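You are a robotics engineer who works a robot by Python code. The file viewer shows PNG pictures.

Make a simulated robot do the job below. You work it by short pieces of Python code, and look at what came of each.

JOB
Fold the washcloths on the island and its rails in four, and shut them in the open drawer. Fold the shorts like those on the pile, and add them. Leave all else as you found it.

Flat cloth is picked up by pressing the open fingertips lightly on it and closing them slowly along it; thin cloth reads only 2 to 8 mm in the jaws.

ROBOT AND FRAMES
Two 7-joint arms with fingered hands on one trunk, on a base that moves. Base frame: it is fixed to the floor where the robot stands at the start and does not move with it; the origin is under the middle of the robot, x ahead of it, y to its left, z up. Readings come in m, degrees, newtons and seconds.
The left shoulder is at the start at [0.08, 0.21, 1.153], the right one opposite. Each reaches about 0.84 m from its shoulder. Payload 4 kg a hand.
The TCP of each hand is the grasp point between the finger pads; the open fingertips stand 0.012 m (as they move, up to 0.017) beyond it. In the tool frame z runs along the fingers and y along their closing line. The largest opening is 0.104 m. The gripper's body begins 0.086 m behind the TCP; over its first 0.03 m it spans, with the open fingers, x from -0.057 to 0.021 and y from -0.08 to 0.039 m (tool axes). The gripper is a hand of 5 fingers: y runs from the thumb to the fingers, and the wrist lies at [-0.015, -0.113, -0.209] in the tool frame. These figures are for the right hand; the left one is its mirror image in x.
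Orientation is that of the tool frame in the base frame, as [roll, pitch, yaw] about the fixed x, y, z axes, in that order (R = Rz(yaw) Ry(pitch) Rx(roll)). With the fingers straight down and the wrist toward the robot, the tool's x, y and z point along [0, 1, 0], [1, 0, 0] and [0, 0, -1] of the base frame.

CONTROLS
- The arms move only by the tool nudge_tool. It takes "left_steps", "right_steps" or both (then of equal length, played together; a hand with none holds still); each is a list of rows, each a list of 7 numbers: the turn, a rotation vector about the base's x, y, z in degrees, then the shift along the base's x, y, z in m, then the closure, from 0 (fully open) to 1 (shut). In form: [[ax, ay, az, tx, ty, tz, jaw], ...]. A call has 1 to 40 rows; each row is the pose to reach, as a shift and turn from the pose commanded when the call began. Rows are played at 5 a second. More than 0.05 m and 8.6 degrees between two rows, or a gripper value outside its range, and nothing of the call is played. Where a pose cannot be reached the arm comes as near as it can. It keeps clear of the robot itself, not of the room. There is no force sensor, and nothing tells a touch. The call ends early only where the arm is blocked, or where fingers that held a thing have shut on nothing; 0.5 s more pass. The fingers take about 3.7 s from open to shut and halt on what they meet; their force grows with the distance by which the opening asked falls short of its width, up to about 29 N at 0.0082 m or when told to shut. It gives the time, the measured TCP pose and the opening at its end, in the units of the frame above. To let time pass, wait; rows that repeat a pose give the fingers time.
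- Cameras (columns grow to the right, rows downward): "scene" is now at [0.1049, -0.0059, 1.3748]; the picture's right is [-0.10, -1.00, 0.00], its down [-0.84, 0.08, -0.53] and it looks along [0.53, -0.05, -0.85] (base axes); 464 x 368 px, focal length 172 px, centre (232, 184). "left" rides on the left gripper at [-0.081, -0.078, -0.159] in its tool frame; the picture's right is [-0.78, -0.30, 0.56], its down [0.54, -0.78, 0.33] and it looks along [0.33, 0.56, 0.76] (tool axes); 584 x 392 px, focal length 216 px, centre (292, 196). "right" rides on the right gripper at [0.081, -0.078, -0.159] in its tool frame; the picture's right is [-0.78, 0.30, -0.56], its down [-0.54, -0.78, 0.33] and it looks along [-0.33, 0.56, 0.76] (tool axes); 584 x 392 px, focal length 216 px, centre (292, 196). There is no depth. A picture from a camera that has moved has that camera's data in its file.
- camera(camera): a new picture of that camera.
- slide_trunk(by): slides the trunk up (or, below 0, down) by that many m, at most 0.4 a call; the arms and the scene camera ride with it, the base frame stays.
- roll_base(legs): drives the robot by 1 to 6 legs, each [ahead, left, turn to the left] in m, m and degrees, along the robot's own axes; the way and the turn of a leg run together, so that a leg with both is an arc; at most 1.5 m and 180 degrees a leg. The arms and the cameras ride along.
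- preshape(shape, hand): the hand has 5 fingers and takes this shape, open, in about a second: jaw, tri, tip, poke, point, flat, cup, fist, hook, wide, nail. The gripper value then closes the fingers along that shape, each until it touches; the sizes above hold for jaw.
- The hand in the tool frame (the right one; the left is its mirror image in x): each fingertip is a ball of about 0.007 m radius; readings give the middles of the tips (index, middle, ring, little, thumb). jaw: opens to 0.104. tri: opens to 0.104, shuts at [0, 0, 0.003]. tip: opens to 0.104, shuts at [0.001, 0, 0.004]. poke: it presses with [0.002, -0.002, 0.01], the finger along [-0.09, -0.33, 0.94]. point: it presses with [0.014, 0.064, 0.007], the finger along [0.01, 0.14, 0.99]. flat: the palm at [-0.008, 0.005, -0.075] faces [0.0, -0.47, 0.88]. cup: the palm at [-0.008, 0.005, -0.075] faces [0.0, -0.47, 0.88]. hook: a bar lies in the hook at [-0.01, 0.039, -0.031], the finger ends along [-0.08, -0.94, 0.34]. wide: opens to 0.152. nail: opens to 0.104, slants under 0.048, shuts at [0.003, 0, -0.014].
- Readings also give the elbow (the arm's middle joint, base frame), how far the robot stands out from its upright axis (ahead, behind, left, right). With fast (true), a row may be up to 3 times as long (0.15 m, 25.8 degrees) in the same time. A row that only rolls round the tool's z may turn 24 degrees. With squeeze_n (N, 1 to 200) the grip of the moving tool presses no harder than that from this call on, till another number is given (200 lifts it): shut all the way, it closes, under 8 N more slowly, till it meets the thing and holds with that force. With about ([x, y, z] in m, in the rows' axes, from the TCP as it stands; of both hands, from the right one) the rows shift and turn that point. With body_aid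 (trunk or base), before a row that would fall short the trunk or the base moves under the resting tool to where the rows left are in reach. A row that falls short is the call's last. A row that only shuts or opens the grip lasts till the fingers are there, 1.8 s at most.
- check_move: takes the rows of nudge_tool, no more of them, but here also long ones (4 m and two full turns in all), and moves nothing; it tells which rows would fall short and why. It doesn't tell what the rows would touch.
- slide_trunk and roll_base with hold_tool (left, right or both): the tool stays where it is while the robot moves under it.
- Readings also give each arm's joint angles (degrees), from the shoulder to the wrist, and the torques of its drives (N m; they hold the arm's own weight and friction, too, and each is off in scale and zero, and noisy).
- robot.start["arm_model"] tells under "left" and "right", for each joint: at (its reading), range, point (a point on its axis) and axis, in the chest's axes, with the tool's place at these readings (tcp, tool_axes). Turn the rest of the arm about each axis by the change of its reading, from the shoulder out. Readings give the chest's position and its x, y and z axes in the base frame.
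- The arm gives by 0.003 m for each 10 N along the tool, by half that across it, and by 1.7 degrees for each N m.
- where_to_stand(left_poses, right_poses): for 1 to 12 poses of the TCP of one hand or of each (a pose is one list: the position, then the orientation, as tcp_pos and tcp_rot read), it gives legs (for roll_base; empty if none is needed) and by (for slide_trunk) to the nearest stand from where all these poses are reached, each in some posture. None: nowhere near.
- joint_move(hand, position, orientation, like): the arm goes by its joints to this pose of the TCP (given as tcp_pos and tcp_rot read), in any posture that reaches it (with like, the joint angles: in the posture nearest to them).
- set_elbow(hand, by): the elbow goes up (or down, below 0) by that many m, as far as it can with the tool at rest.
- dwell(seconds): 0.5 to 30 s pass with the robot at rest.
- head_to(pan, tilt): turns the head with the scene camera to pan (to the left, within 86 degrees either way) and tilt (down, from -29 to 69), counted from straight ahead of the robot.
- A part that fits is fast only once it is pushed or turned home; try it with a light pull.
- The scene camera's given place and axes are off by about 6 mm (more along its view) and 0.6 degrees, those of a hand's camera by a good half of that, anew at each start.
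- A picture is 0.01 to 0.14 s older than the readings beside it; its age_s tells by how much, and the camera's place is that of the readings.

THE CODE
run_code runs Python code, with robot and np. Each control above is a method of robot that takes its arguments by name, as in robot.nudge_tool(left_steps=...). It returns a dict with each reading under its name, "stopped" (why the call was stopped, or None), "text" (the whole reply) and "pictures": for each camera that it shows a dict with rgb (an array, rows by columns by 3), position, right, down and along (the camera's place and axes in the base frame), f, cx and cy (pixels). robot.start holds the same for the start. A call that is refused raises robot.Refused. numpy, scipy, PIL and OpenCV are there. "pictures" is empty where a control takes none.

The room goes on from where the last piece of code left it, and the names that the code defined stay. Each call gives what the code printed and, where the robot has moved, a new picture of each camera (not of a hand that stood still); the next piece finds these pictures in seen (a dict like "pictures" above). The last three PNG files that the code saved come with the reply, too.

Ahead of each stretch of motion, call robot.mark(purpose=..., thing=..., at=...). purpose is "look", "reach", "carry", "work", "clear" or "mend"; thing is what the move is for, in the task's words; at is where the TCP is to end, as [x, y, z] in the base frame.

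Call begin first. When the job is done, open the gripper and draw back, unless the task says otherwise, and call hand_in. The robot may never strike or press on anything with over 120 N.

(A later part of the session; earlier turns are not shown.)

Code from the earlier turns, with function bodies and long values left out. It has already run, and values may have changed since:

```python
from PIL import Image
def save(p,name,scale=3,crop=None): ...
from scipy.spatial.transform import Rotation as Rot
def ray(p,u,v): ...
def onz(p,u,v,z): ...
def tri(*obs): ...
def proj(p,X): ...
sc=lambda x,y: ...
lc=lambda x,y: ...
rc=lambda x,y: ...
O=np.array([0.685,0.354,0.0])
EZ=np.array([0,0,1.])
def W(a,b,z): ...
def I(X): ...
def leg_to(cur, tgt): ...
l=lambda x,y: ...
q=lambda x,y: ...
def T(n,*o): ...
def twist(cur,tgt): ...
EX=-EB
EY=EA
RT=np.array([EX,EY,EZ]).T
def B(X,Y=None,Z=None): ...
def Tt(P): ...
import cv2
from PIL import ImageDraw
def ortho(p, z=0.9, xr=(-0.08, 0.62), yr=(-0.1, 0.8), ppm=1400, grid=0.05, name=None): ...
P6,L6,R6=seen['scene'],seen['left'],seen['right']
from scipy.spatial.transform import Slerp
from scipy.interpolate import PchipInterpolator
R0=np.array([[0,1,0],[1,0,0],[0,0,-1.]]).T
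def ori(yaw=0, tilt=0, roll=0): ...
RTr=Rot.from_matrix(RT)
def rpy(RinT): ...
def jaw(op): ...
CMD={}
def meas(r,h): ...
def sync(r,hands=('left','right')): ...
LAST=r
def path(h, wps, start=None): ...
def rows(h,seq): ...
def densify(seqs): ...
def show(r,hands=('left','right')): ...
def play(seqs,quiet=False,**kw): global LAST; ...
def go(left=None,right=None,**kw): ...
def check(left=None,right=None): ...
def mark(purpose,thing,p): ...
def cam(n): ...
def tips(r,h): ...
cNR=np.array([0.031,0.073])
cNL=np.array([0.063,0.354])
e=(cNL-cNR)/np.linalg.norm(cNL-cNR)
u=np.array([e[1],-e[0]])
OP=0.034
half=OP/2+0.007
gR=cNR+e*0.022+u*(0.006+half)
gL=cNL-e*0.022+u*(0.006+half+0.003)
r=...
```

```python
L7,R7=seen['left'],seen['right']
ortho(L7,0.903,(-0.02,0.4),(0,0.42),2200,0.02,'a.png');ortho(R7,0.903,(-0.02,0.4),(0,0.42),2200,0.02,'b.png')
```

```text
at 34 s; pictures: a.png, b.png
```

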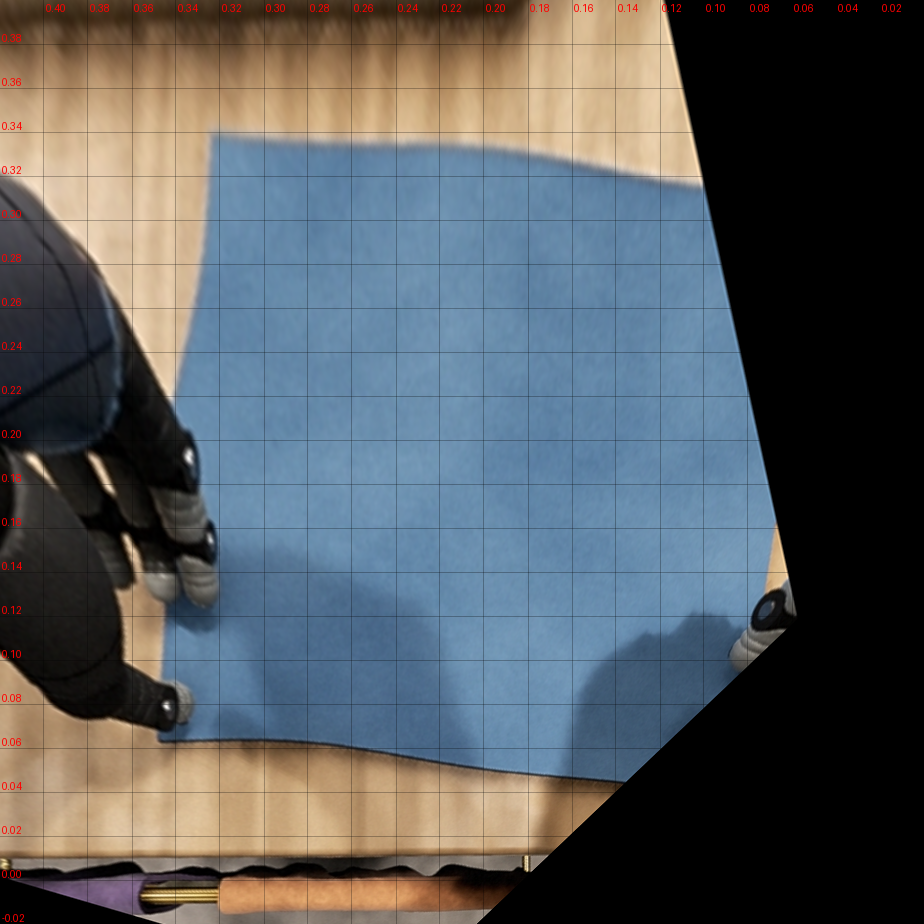

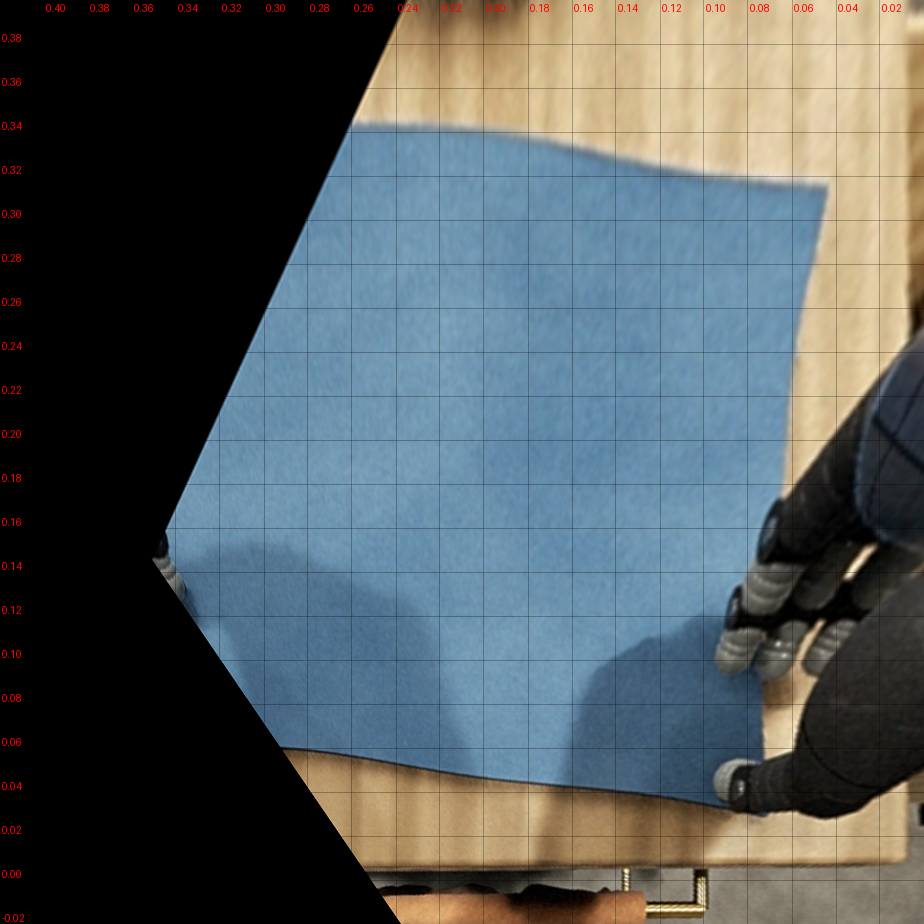

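```python
t0={h:np.array(r[h+'_joint torques']) for h in('left','right')}
r=go(left=[((*gL,0.911),None,None,5)],right=[((*gR,0.911),None,None,5)])
for h in t0: print(np.array(r[h+'_joint torques'])-t0[h]); print(tips(r,h))
```

```text
left T [0.0927 0.3272 0.9149] err mm [-0.6 -1.2  3.9] rot err [-0.2 -0.3  0. ] open 0.035 q [ 44.  42. -90.  92.  16. -64.  48.] elbow [-0.21  0.58  1.1 ]
right T [0.0633 0.0908 0.9152] err mm [-0.  -0.6  4.2] rot err [ 0.4 -0.2 -0.1] open 0.0345 q [ 49.  34. -89.  97.   5. -72.  53.] elbow [-0.26 -0.13  1.07]
[-0.24 -1.44 -1.61 -2.27  0.7  -0.58 -0.08]
[[0.116  0.3186 0.9109]
 [0.1184 0.3356 0.9105]
 [0.1201 0.3507 0.9152]
 [0.1241 0.3674 0.9262]
 [0.0684 0.3298 0.9115]]
[ 0.7  -1.28 -2.15 -1.71  0.3  -0.79 -0.05]
[[0.0881 0.0944 0.9108]
 [0.0851 0.078  0.9115]
 [0.0853 0.0613 0.9151]
 [0.0845 0.0455 0.9276]
 [0.0377 0.0943 0.9118]]
at 35 s; pictures: scene, right, left
```

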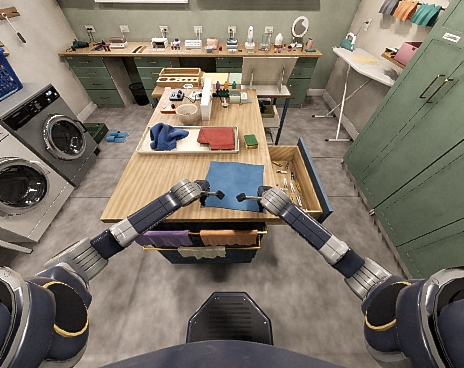

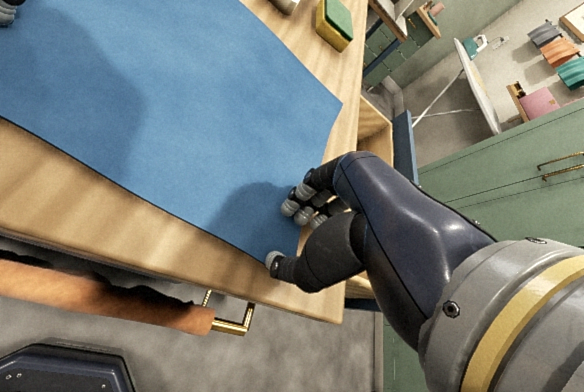

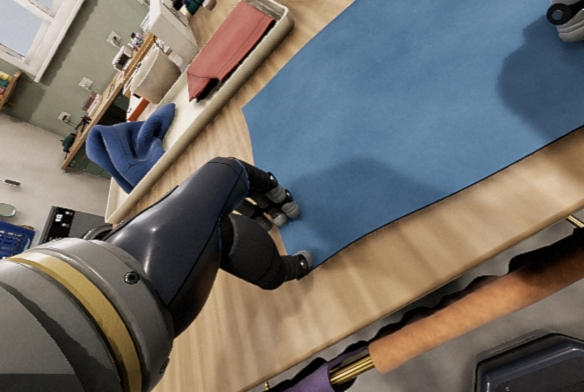

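```python
mark('work','blue washcloth, pinch the near corners',[*(gR+u*0.012),0.913])
r=go(left=[((*(gL+u*0.012),0.913),None,1.0,9),(None,None,1.0,2)],right=[((*(gR+u*0.012),0.913),None,1.0,9),(None,None,1.0,2)])
for h in t0: print(tips(r,h))
save(cam('left'),'a.png',5,(200,130,400,310));save(cam('right'),'b.png',5,(184,130,384,310))
```

```text
STOPPED stopped in row 11 (right hand): the held thing left the tool; the commanded pose is now the measured one
left T [0.1039 0.3271 0.9155] err mm [-1.3  0.   2.5] rot err [-0.1  0.1 -0. ] open 0.0 q [ 41.  44. -88.  89.  18. -64.  47.] elbow [-0.2   0.58  1.1 ]
right T [0.0755 0.0901 0.9161] err mm [ 0.3 -0.   3.1] rot err [ 0.4  0.1 -0.1] open 0.0 q [ 46.  35. -87.  95.   7. -72.  53.] elbow [-0.25 -0.13  1.08]
Traceback (most recent call last):
  File "code19", line 3, in <module>
    r=go(left=[((*(gL+u*0.012),0.913),None,1.0,9),(None,None,1.0,2)],right=[((*(gR+u*0.012),0.913),None,1.0,9),(None,None,1.0,2)])
  File "code15", line 62, in go
    return play({h:path(h,w) for h,w in (('left',left),('right',right)) if w},**kw)
  File "code15", line 58, in play
    print('STOPPED',r['stopped']); show(r,seqs.keys()); sync(r,seqs.keys()); raise RuntimeError('stopped')
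                                                                             ^^^^^^^^^^^^^^^^^^^^^^^^^^^^^
RuntimeError: stopped
at 40 s; pictures: scene, right, left
```

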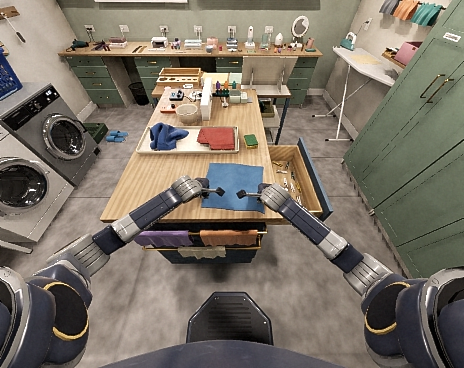

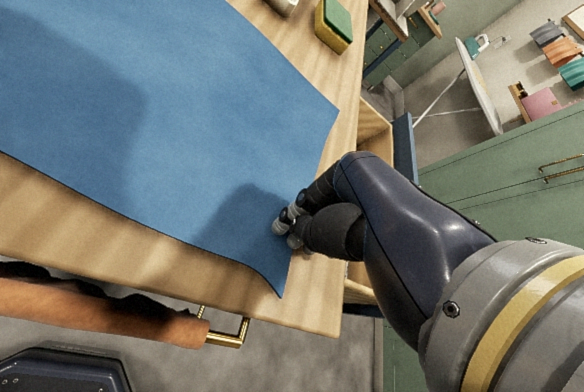

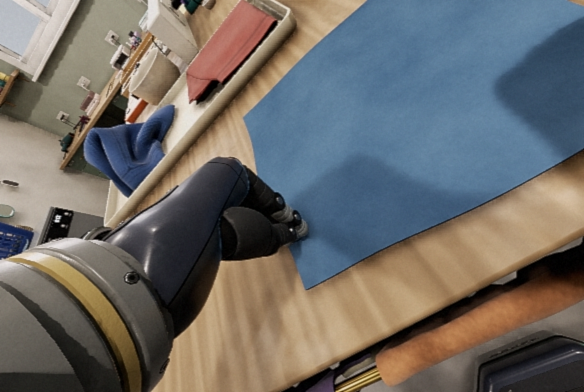

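```python
r=LAST
for h in t0: print(tips(r,h))
save(seen['left'],'a.png',6,(200,150,400,310));save(seen['right'],'b.png',6,(184,150,384,310))
ortho(seen['right'],0.903,(-0.02,0.4),(0,0.42),2200,0.02,'c.png')
```

```text
[[0.105  0.3202 0.9116]
 [0.1056 0.338  0.912 ]
 [0.1065 0.3542 0.9153]
 [0.1108 0.3699 0.9271]
 [0.1059 0.3281 0.9129]]
[[0.0786 0.0964 0.912 ]
 [0.0743 0.0785 0.9121]
 [0.0728 0.0628 0.9153]
 [0.0722 0.047  0.9278]
 [0.0887 0.0868 0.919 ]]
at 40 s; pictures: a.png, b.png, c.png
```

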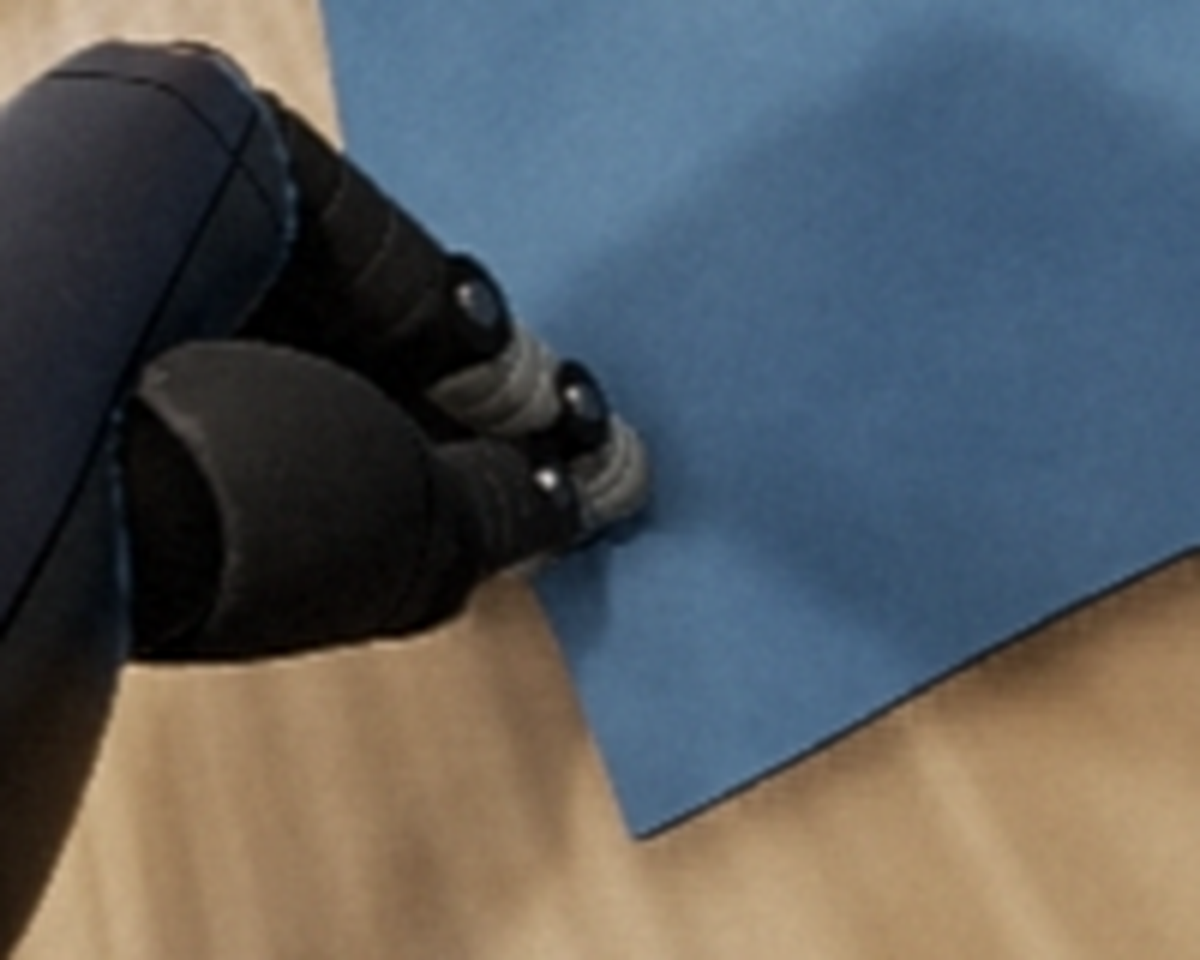

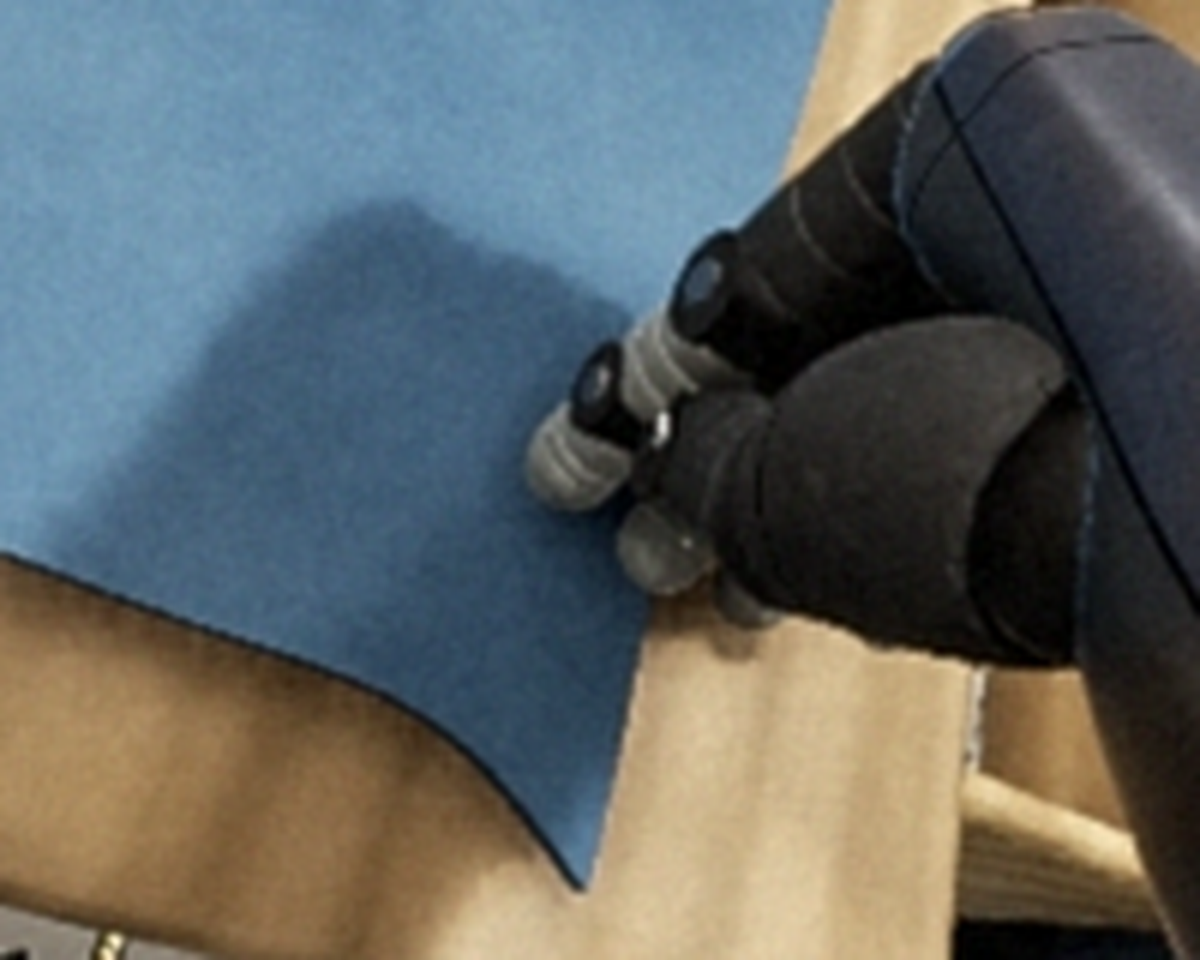

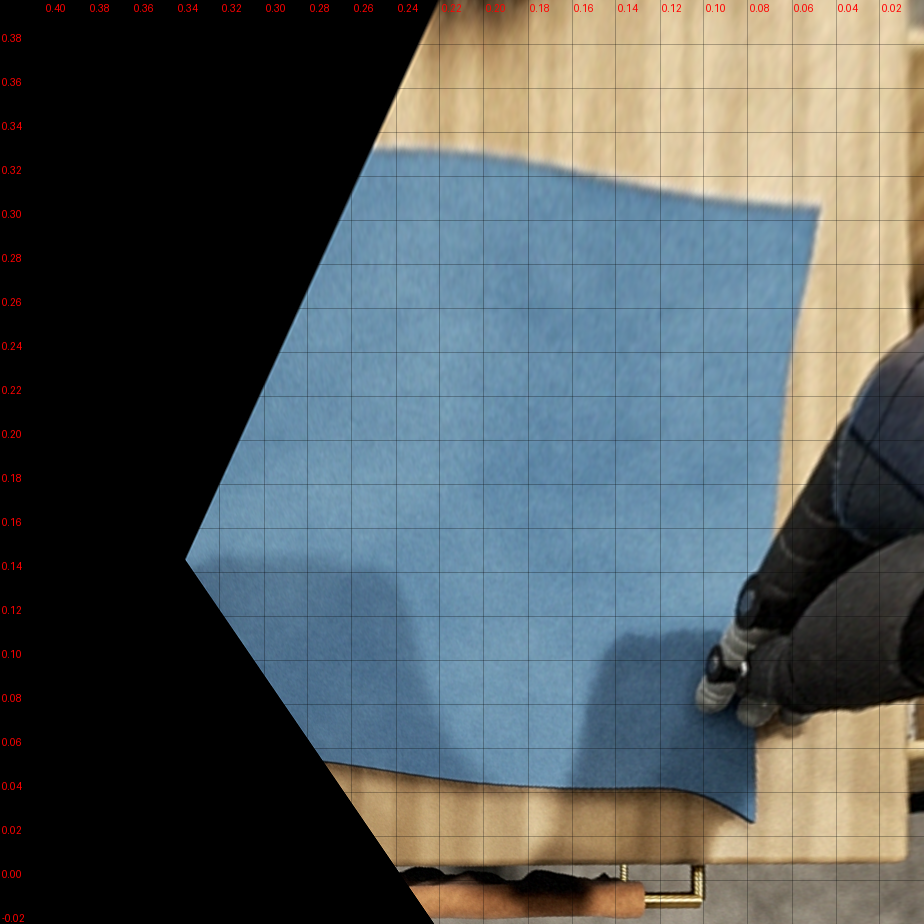

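```python
ortho(seen['left'],0.903,(-0.02,0.4),(0,0.42),2200,0.02,'a.png')
CMD['left']=(CMD['left'][0],CMD['left'][1],1.0);CMD['right']=(CMD['right'][0],CMD['right'][1],1.0)
eR=np.array([0.033,0.098]); eL=np.array([0.059,0.328])   # points on the near edge
OP=0.05; half=OP/2+0.007
gR=eR+u*(half-0.012); gL=eL+u*(half-0.012)
mark('mend','blue washcloth, pinch the near corners again',[*gR,0.912])
def w(h,g):
    p=CMD[h][0]
    return [((p[0],p[1],0.926),None,0.9,3),((*g,0.926),ori(-6,3.3),jaw(OP),9),((*g,0.9115),None,None,4)]
r=go(left=w('left',gL),right=w('right',gR))
for h in t0: print(tips(r,h))
```

```text
left T [0.0788 0.3251 0.9141] err mm [-0.1 -0.6  2.6] rot err [ 0.1 -0.2 -0. ] open 0.0495 q [ 48.  39. -94.  96.   9. -63.  50.] elbow [-0.23  0.59  1.09]
right T [0.0532 0.0959 0.9139] err mm [0.3 0.2 2.4] rot err [ 0.4 -0.2 -0.1] open 0.0498 q [ 54.  30. -94. 100.  -2. -71.  54.] elbow [-0.28 -0.12  1.06]
[[0.1098 0.3161 0.9125]
 [0.1123 0.3328 0.912 ]
 [0.1139 0.35   0.9163]
 [0.1167 0.3638 0.9282]
 [0.0468 0.3294 0.9096]]
[[0.0861 0.0987 0.9124]
 [0.0846 0.0815 0.9128]
 [0.0818 0.0643 0.9151]
 [0.081  0.0495 0.9278]
 [0.0214 0.0999 0.9086]]
at 44 s; pictures: scene, right, left, a.png
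```

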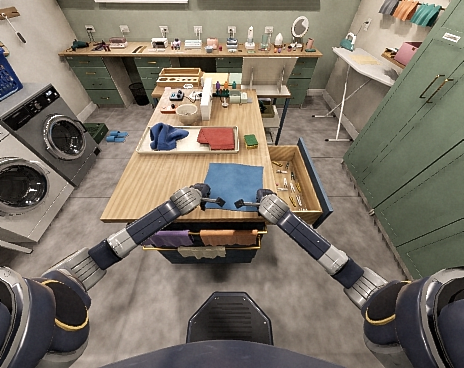

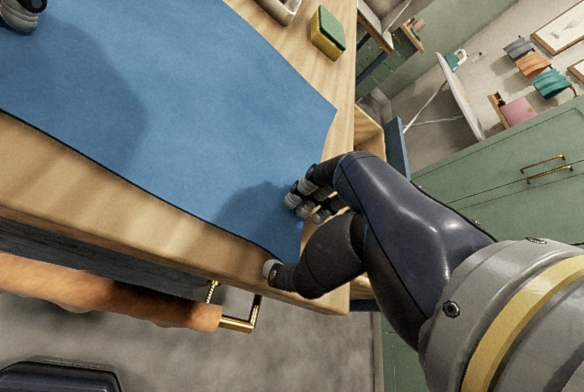

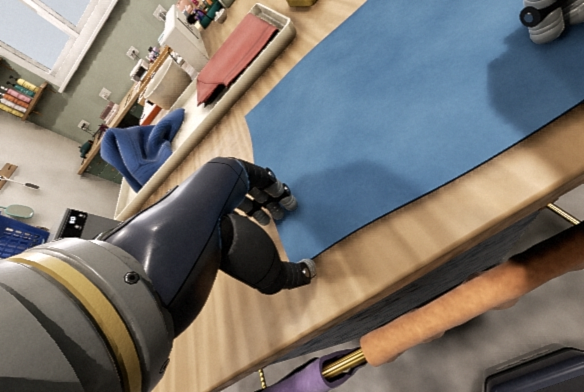

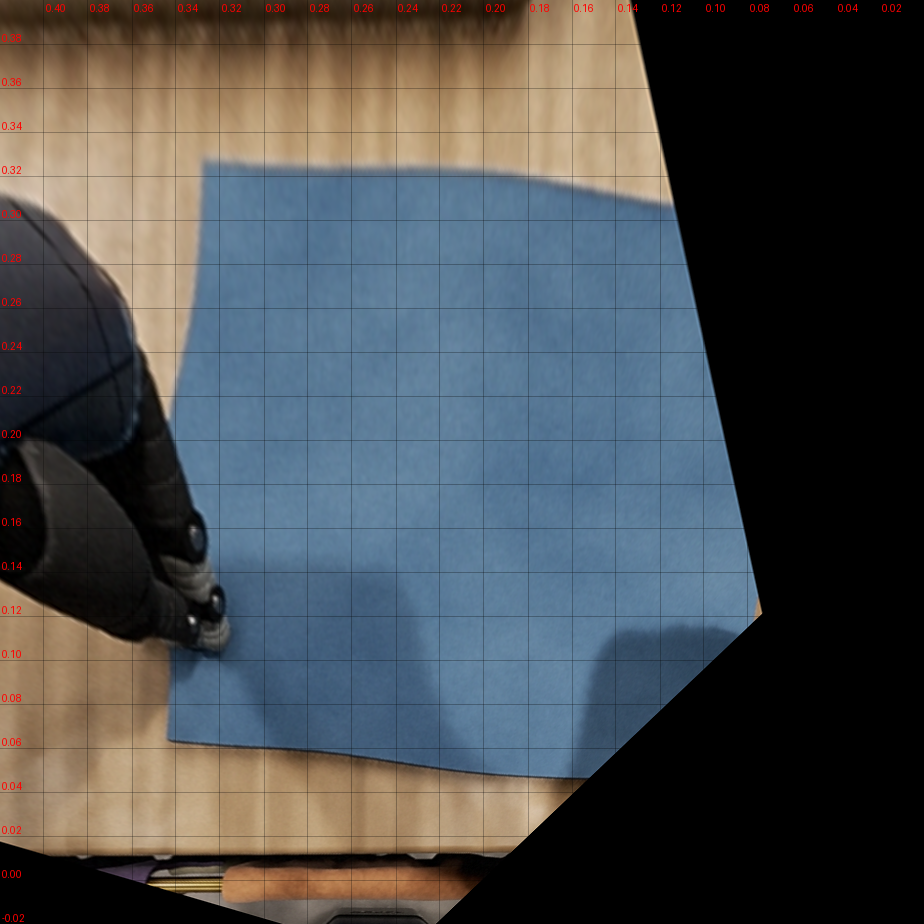

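```python
mark('work','blue washcloth, pinch the near corners',[*(gR+u*0.012),0.912])
r=go(left=[((*(gL+u*0.012),0.9115),ori(-6,6),jaw(0.016),9)],right=[((*(gR+u*0.012),0.9115),ori(-6,5),jaw(0.016),9)])
for h in t0: print(tips(r,h))
save(cam('left'),'a.png',6,(200,150,400,310));save(cam('right'),'b.png',6,(184,150,384,310))
```

```text
left T [0.0912 0.3236 0.9134] err mm [ 0.4 -0.8  1.9] rot err [ 0.1 -0.3 -0.1] open 0.0165 q [ 48.  38. -94.  94.   6. -60.  50.] elbow [-0.23  0.58  1.09]
right T [0.0652 0.0936 0.9134] err mm [ 0.4 -0.8  1.9] rot err [ 0.2 -0.4 -0. ] open 0.017 q [ 52.  31. -94.  98.  -3. -69.  56.] elbow [-0.27 -0.12  1.07]
[[0.1032 0.3167 0.9119]
 [0.1092 0.332  0.9122]
 [0.1078 0.3498 0.9137]
 [0.1095 0.3636 0.9272]
 [0.0872 0.3219 0.9139]]
[[0.0809 0.0975 0.912 ]
 [0.0763 0.0812 0.9125]
 [0.074  0.0652 0.9144]
 [0.073  0.0493 0.9266]
 [0.0584 0.093  0.9131]]
at 47 s; pictures: scene, right, left, a.png, b.png
```

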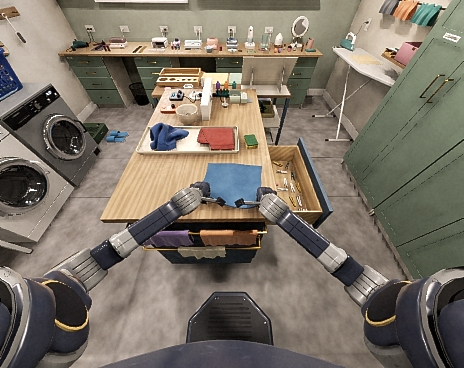

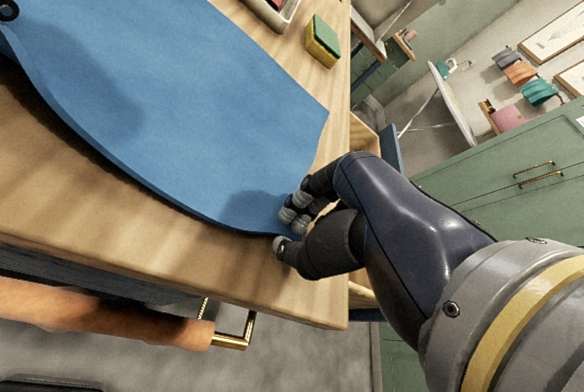

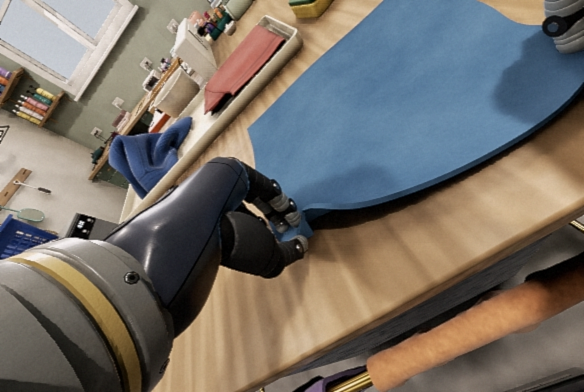

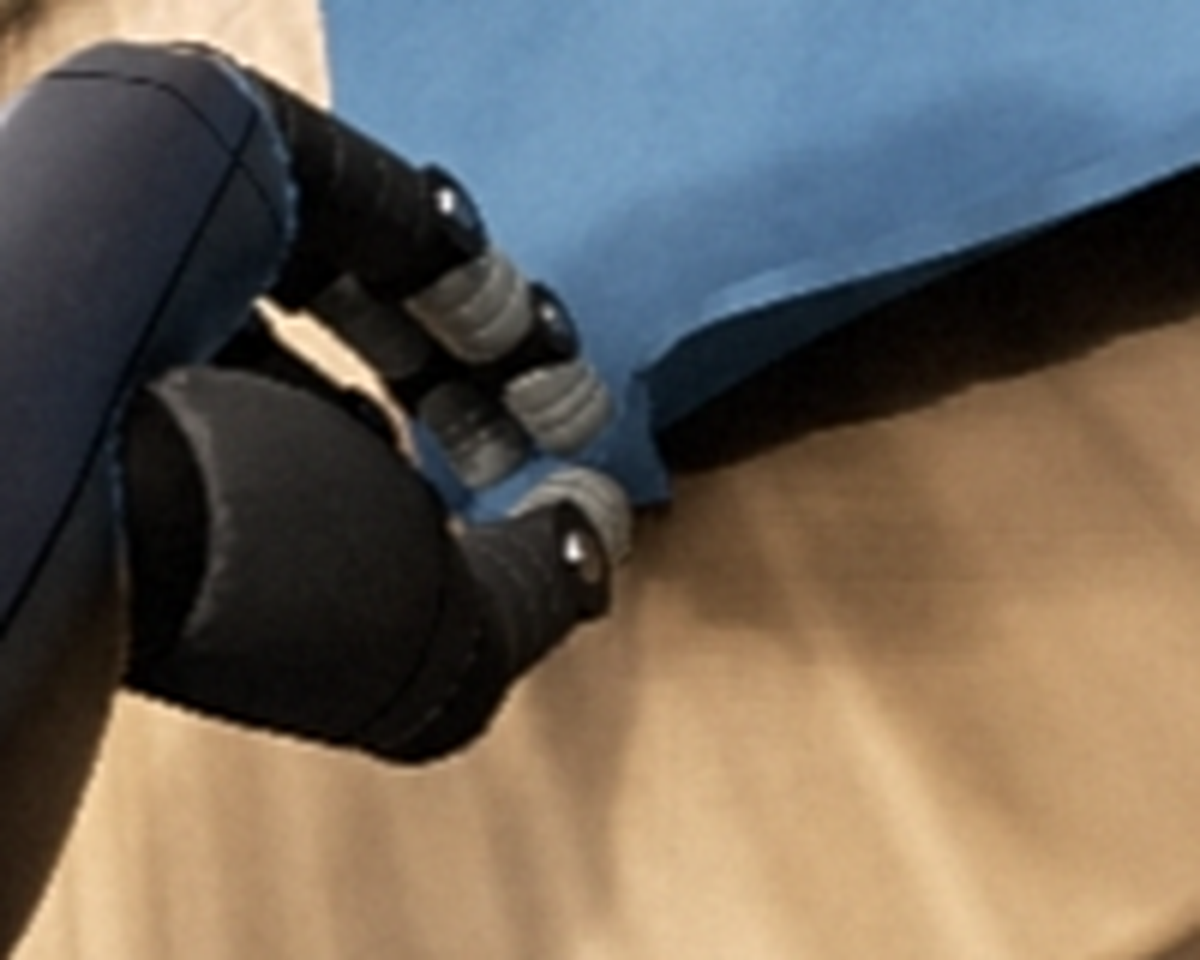

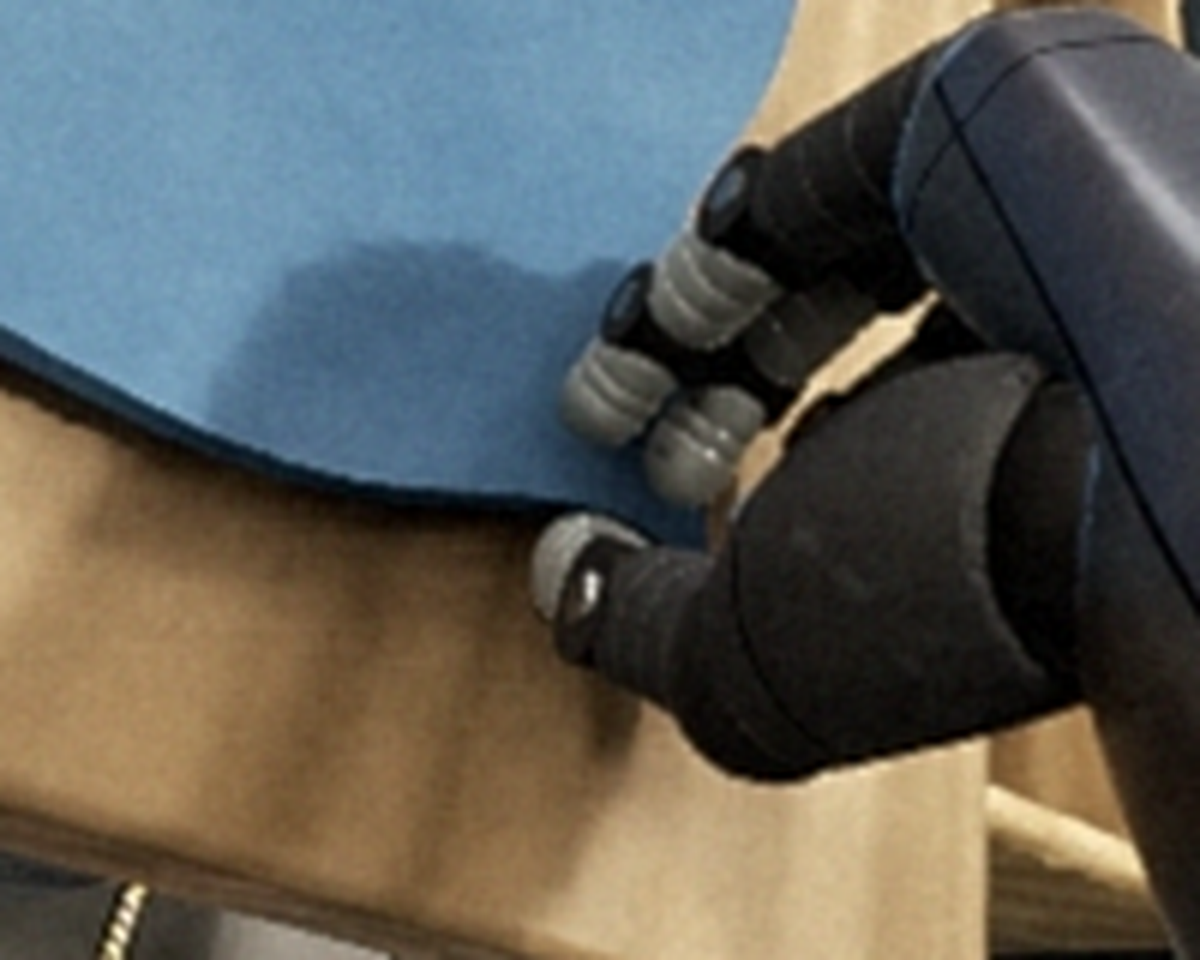

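```python
ortho(seen['left'],0.903,(-0.02,0.4),(0,0.42),2200,0.02,'a.png');ortho(seen['right'],0.903,(-0.02,0.4),(0,0.42),2200,0.02,'b.png');ortho(seen['scene'],0.903,(-0.02,0.4),(0,0.42),2200,0.02,'c.png')
print(r['left_fingertips'],r['right_fingertips'])
```

```text
[[-0.0055, 0.0125, 0.0029], [0.0103, 0.0168, 0.0031], [0.0279, 0.0137, 0.0013], [0.0418, 0.0154, -0.0121], [-0.0021, -0.0037, -0.0009]] [[0.0056, 0.015, 0.0028], [-0.0111, 0.0121, 0.002], [-0.0273, 0.0117, 0.0], [-0.0432, 0.0135, -0.0121], [-0.0013, -0.0067, -0.0003]]
at 47 s; pictures: a.png, b.png, c.png
```

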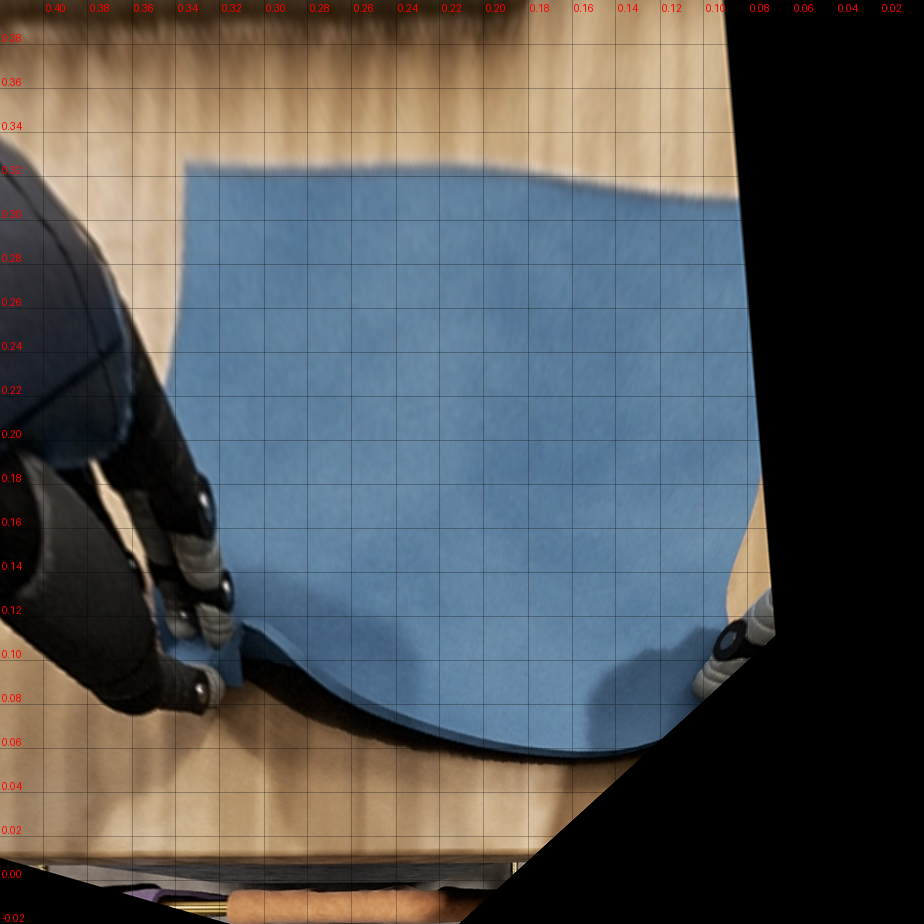

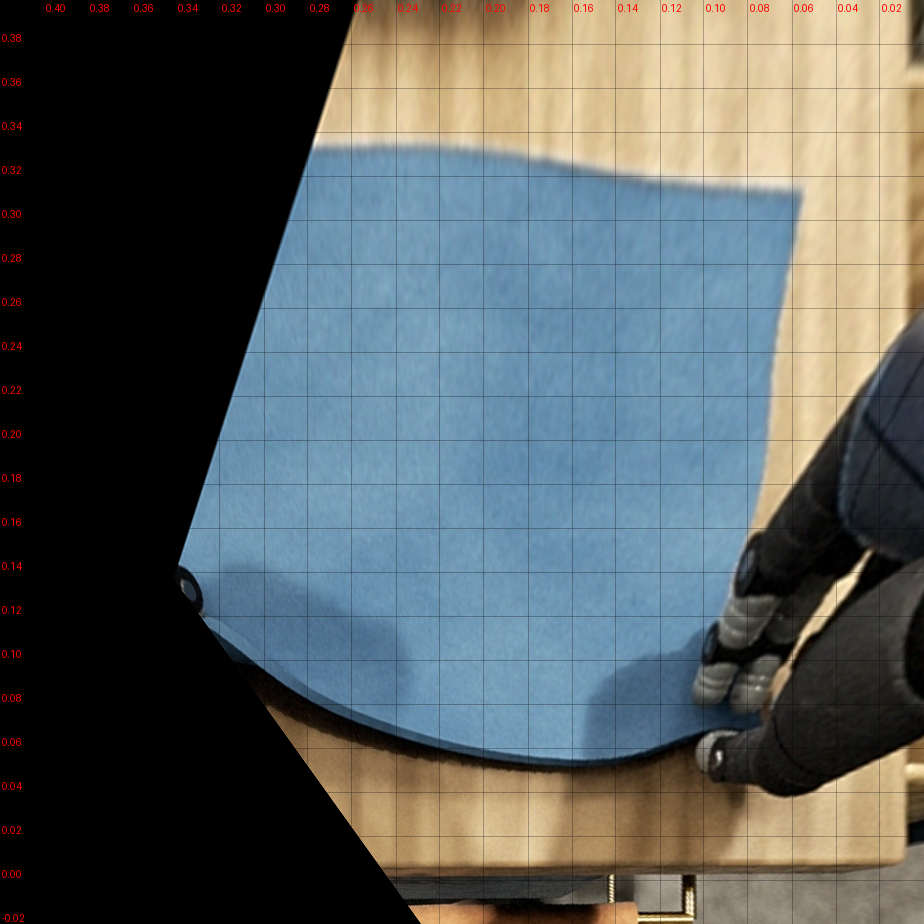

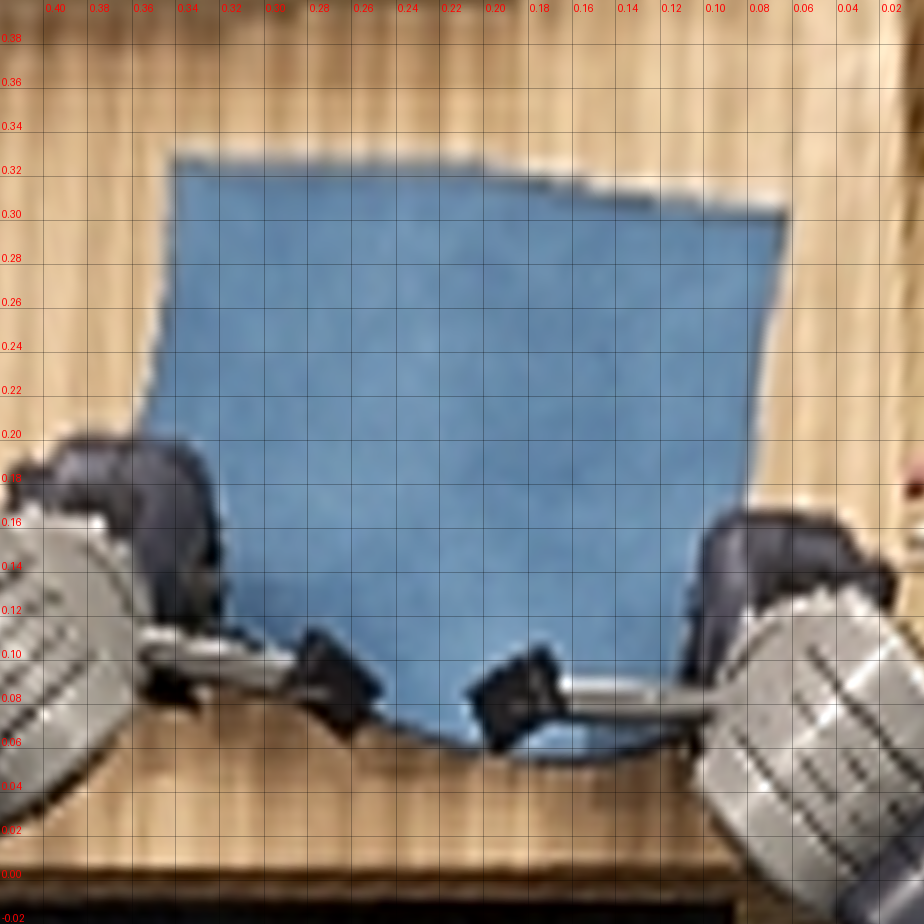

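```python
r=go(left=[((*(gL+u*0.012),0.9125),None,1.0,3),(None,None,1.0,2)],right=[((*(gR+u*0.012),0.9125),None,1.0,3),(None,None,1.0,2)],squeeze_n=12)
print(r['left_fingertips'],r['right_fingertips'])
r=go(left=[((*(gL+u*0.022),0.945),None,1.0,5)],right=[((*(gR+u*0.022),0.945),None,1.0,5)])
print(r['left_fingertips'],r['right_fingertips'])
save(cam('left'),'a.png',6,(200,150,400,310));save(cam('right'),'b.png',6,(184,150,384,310))
```

```text
left T [0.0914 0.3231 0.9144] err mm [ 0.7 -1.3  1.9] rot err [ 0.1 -0.2 -0. ] open 0.01 q [ 48.  38. -93.  94.   6. -60.  50.] elbow [-0.23  0.58  1.09]
right T [0.0654 0.0932 0.9143] err mm [ 0.6 -1.2  1.8] rot err [ 0.1 -0.5 -0. ] open 0.007 q [ 53.  31. -94.  99.  -3. -69.  56.] elbow [-0.27 -0.12  1.07]
[[-0.0065, 0.0109, 0.0031], [0.0123, 0.0151, 0.0042], [0.0278, 0.0078, -0.0008], [0.0421, 0.0107, -0.0125], [-0.0012, -0.0055, 0.001]] [[0.0062, 0.0131, 0.004], [-0.0109, 0.0084, 0.0026], [-0.0273, 0.0068, -0.0007], [-0.0425, 0.0094, -0.0126], [-0.0009, -0.0067, 0.0019]]
left T [0.1007 0.323  0.9447] err mm [-0.  -0.2 -0.3] rot err [0.1 0.1 0. ] open 0.0077 q [ 45.  42. -89.  96.  11. -65.  49.] elbow [-0.22  0.59  1.1 ]
right T [0.075  0.0926 0.9446] err mm [ 0.2 -0.7 -0.4] rot err [-0.  -0.1  0.1] open 0.0057 q [ 48.  34. -88. 101.   2. -74.  54.] elbow [-0.26 -0.13  1.08]
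[[-0.0055, 0.0108, 0.0041], [0.0115, 0.0119, 0.0039], [0.029, 0.0077, 0.0002], [0.0422, 0.0079, -0.0123], [-0.0007, -0.0055, 0.0008]] [[0.0064, 0.0114, 0.0036], [-0.0113, 0.0082, 0.0031], [-0.0267, 0.0063, 0.0003], [-0.0419, 0.0082, -0.0118], [-0.0008, -0.0041, 0.0007]]
at 50 s; pictures: scene, right, left, a.png, b.png
```

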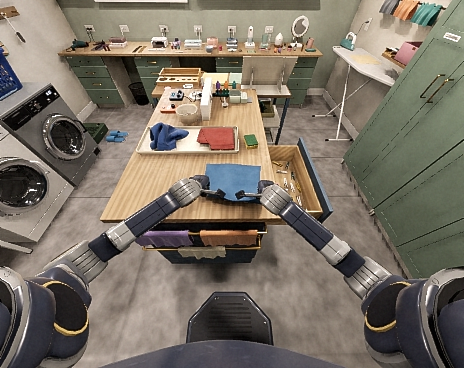

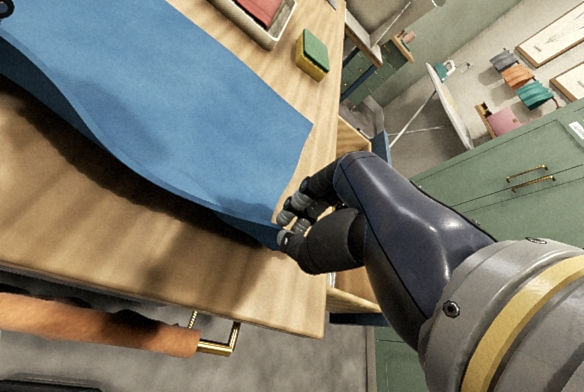

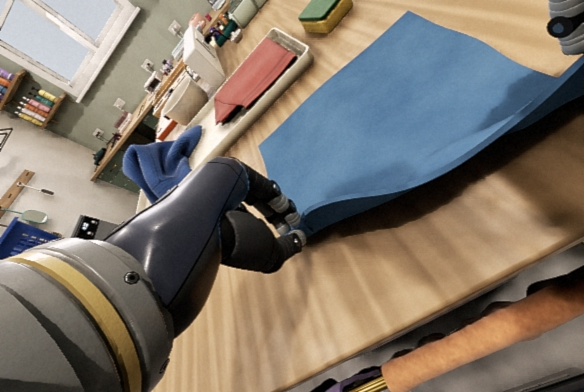

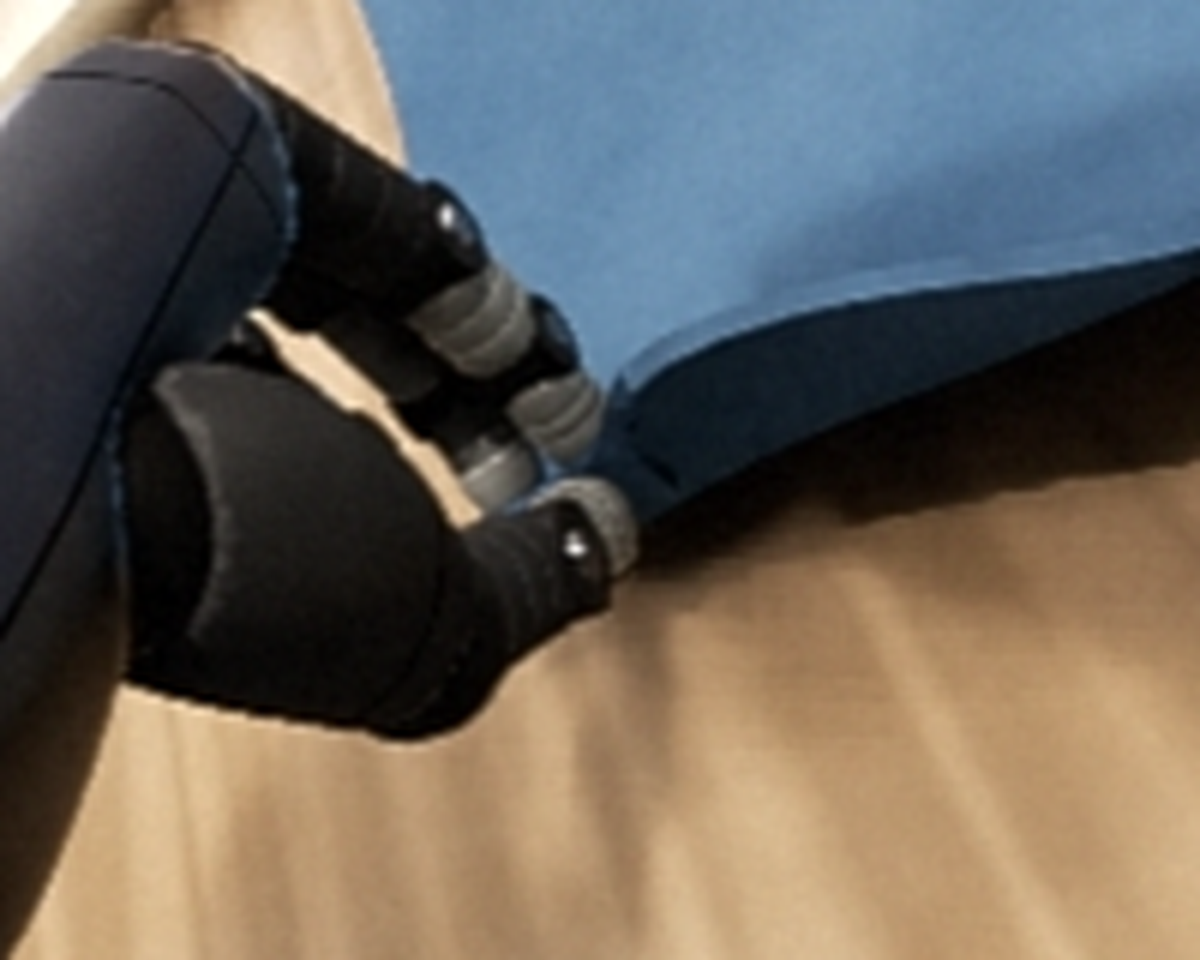

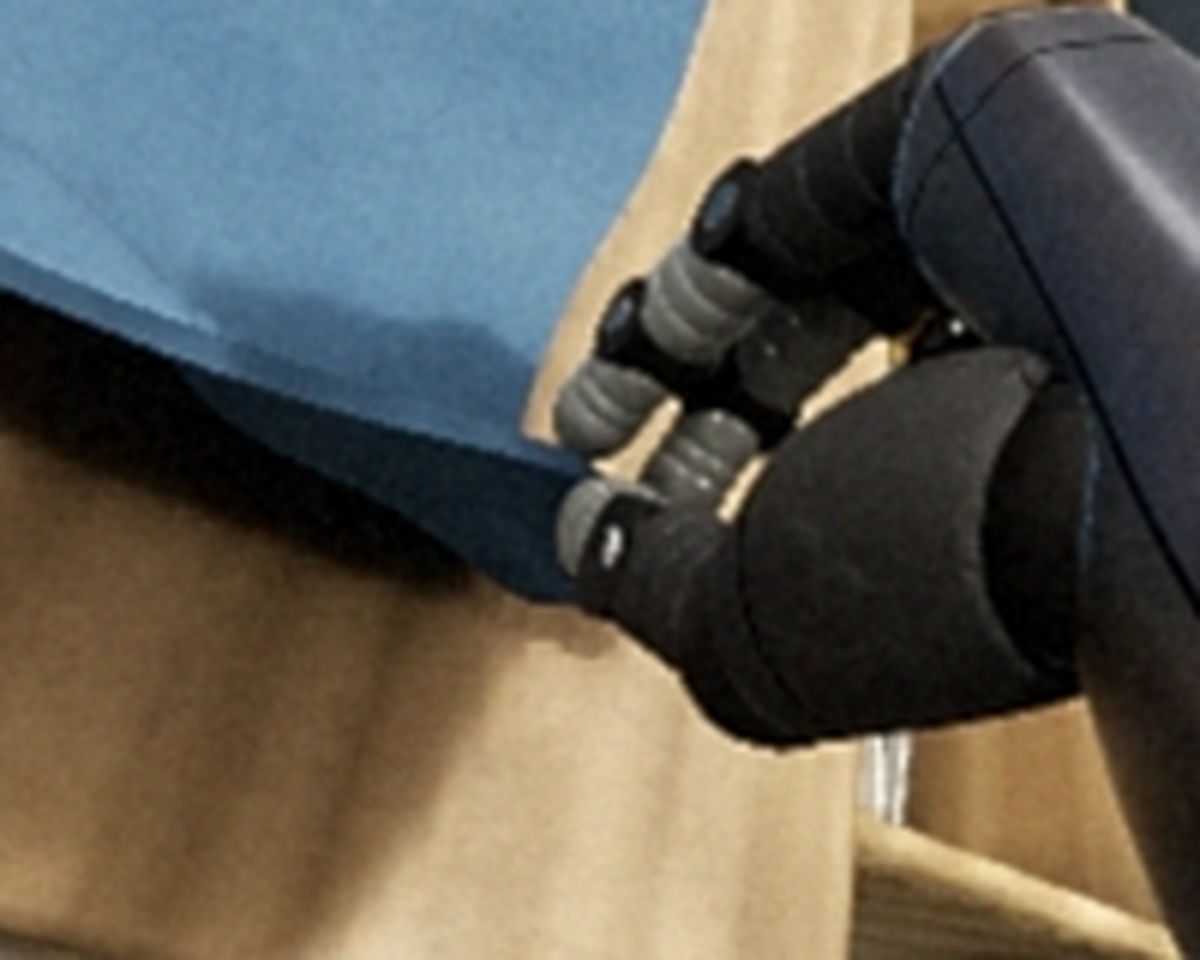

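```python
mark('work','blue washcloth, first fold',[0.29,0.075,0.925])
r=go(left=[((0.14,0.327,0.985),ori(-5,6),1.0,4),((0.195,0.328,0.998),ori(-4,8),1.0,4),((0.25,0.328,0.975),ori(-4,8),1.0,4),((0.28,0.327,0.945),ori(-4,8),1.0,4)],
     right=[((0.118,0.087,0.985),ori(-5,6),1.0,4),((0.175,0.080,0.998),ori(-4,8),1.0,4),((0.232,0.076,0.975),ori(-4,8),1.0,4),((0.263,0.074,0.945),ori(-4,8),1.0,4)])
def views(z=0.905,xr=(-0.02,0.42),yr=(0,0.44),cams=('left','right','scene'),ppm=2000,grid=0.02):
    for n,f in zip(cams,'abc'): ortho(cam(n),z,xr,yr,ppm,grid,f+'.png')
views()
```

```text
left T [0.2807 0.3248 0.945 ] err mm [ 0.7 -2.2  0. ] rot err [ 0.1 -0.1  0.1] open 0.0077 q [ 17.  58. -71.  51.  26. -45.  41.] elbow [-0.11  0.52  1.16]
right T [0.2635 0.0747 0.9449] err mm [ 0.5  0.7 -0.1] rot err [ 0.4 -0.  -0.1] open 0.0057 q [ 21.  55. -69.  57.  19. -51.  46.] elbow [-0.13 -0.1   1.14]
at 54 s; pictures: scene, right, left, a.png, b.png, c.png
```

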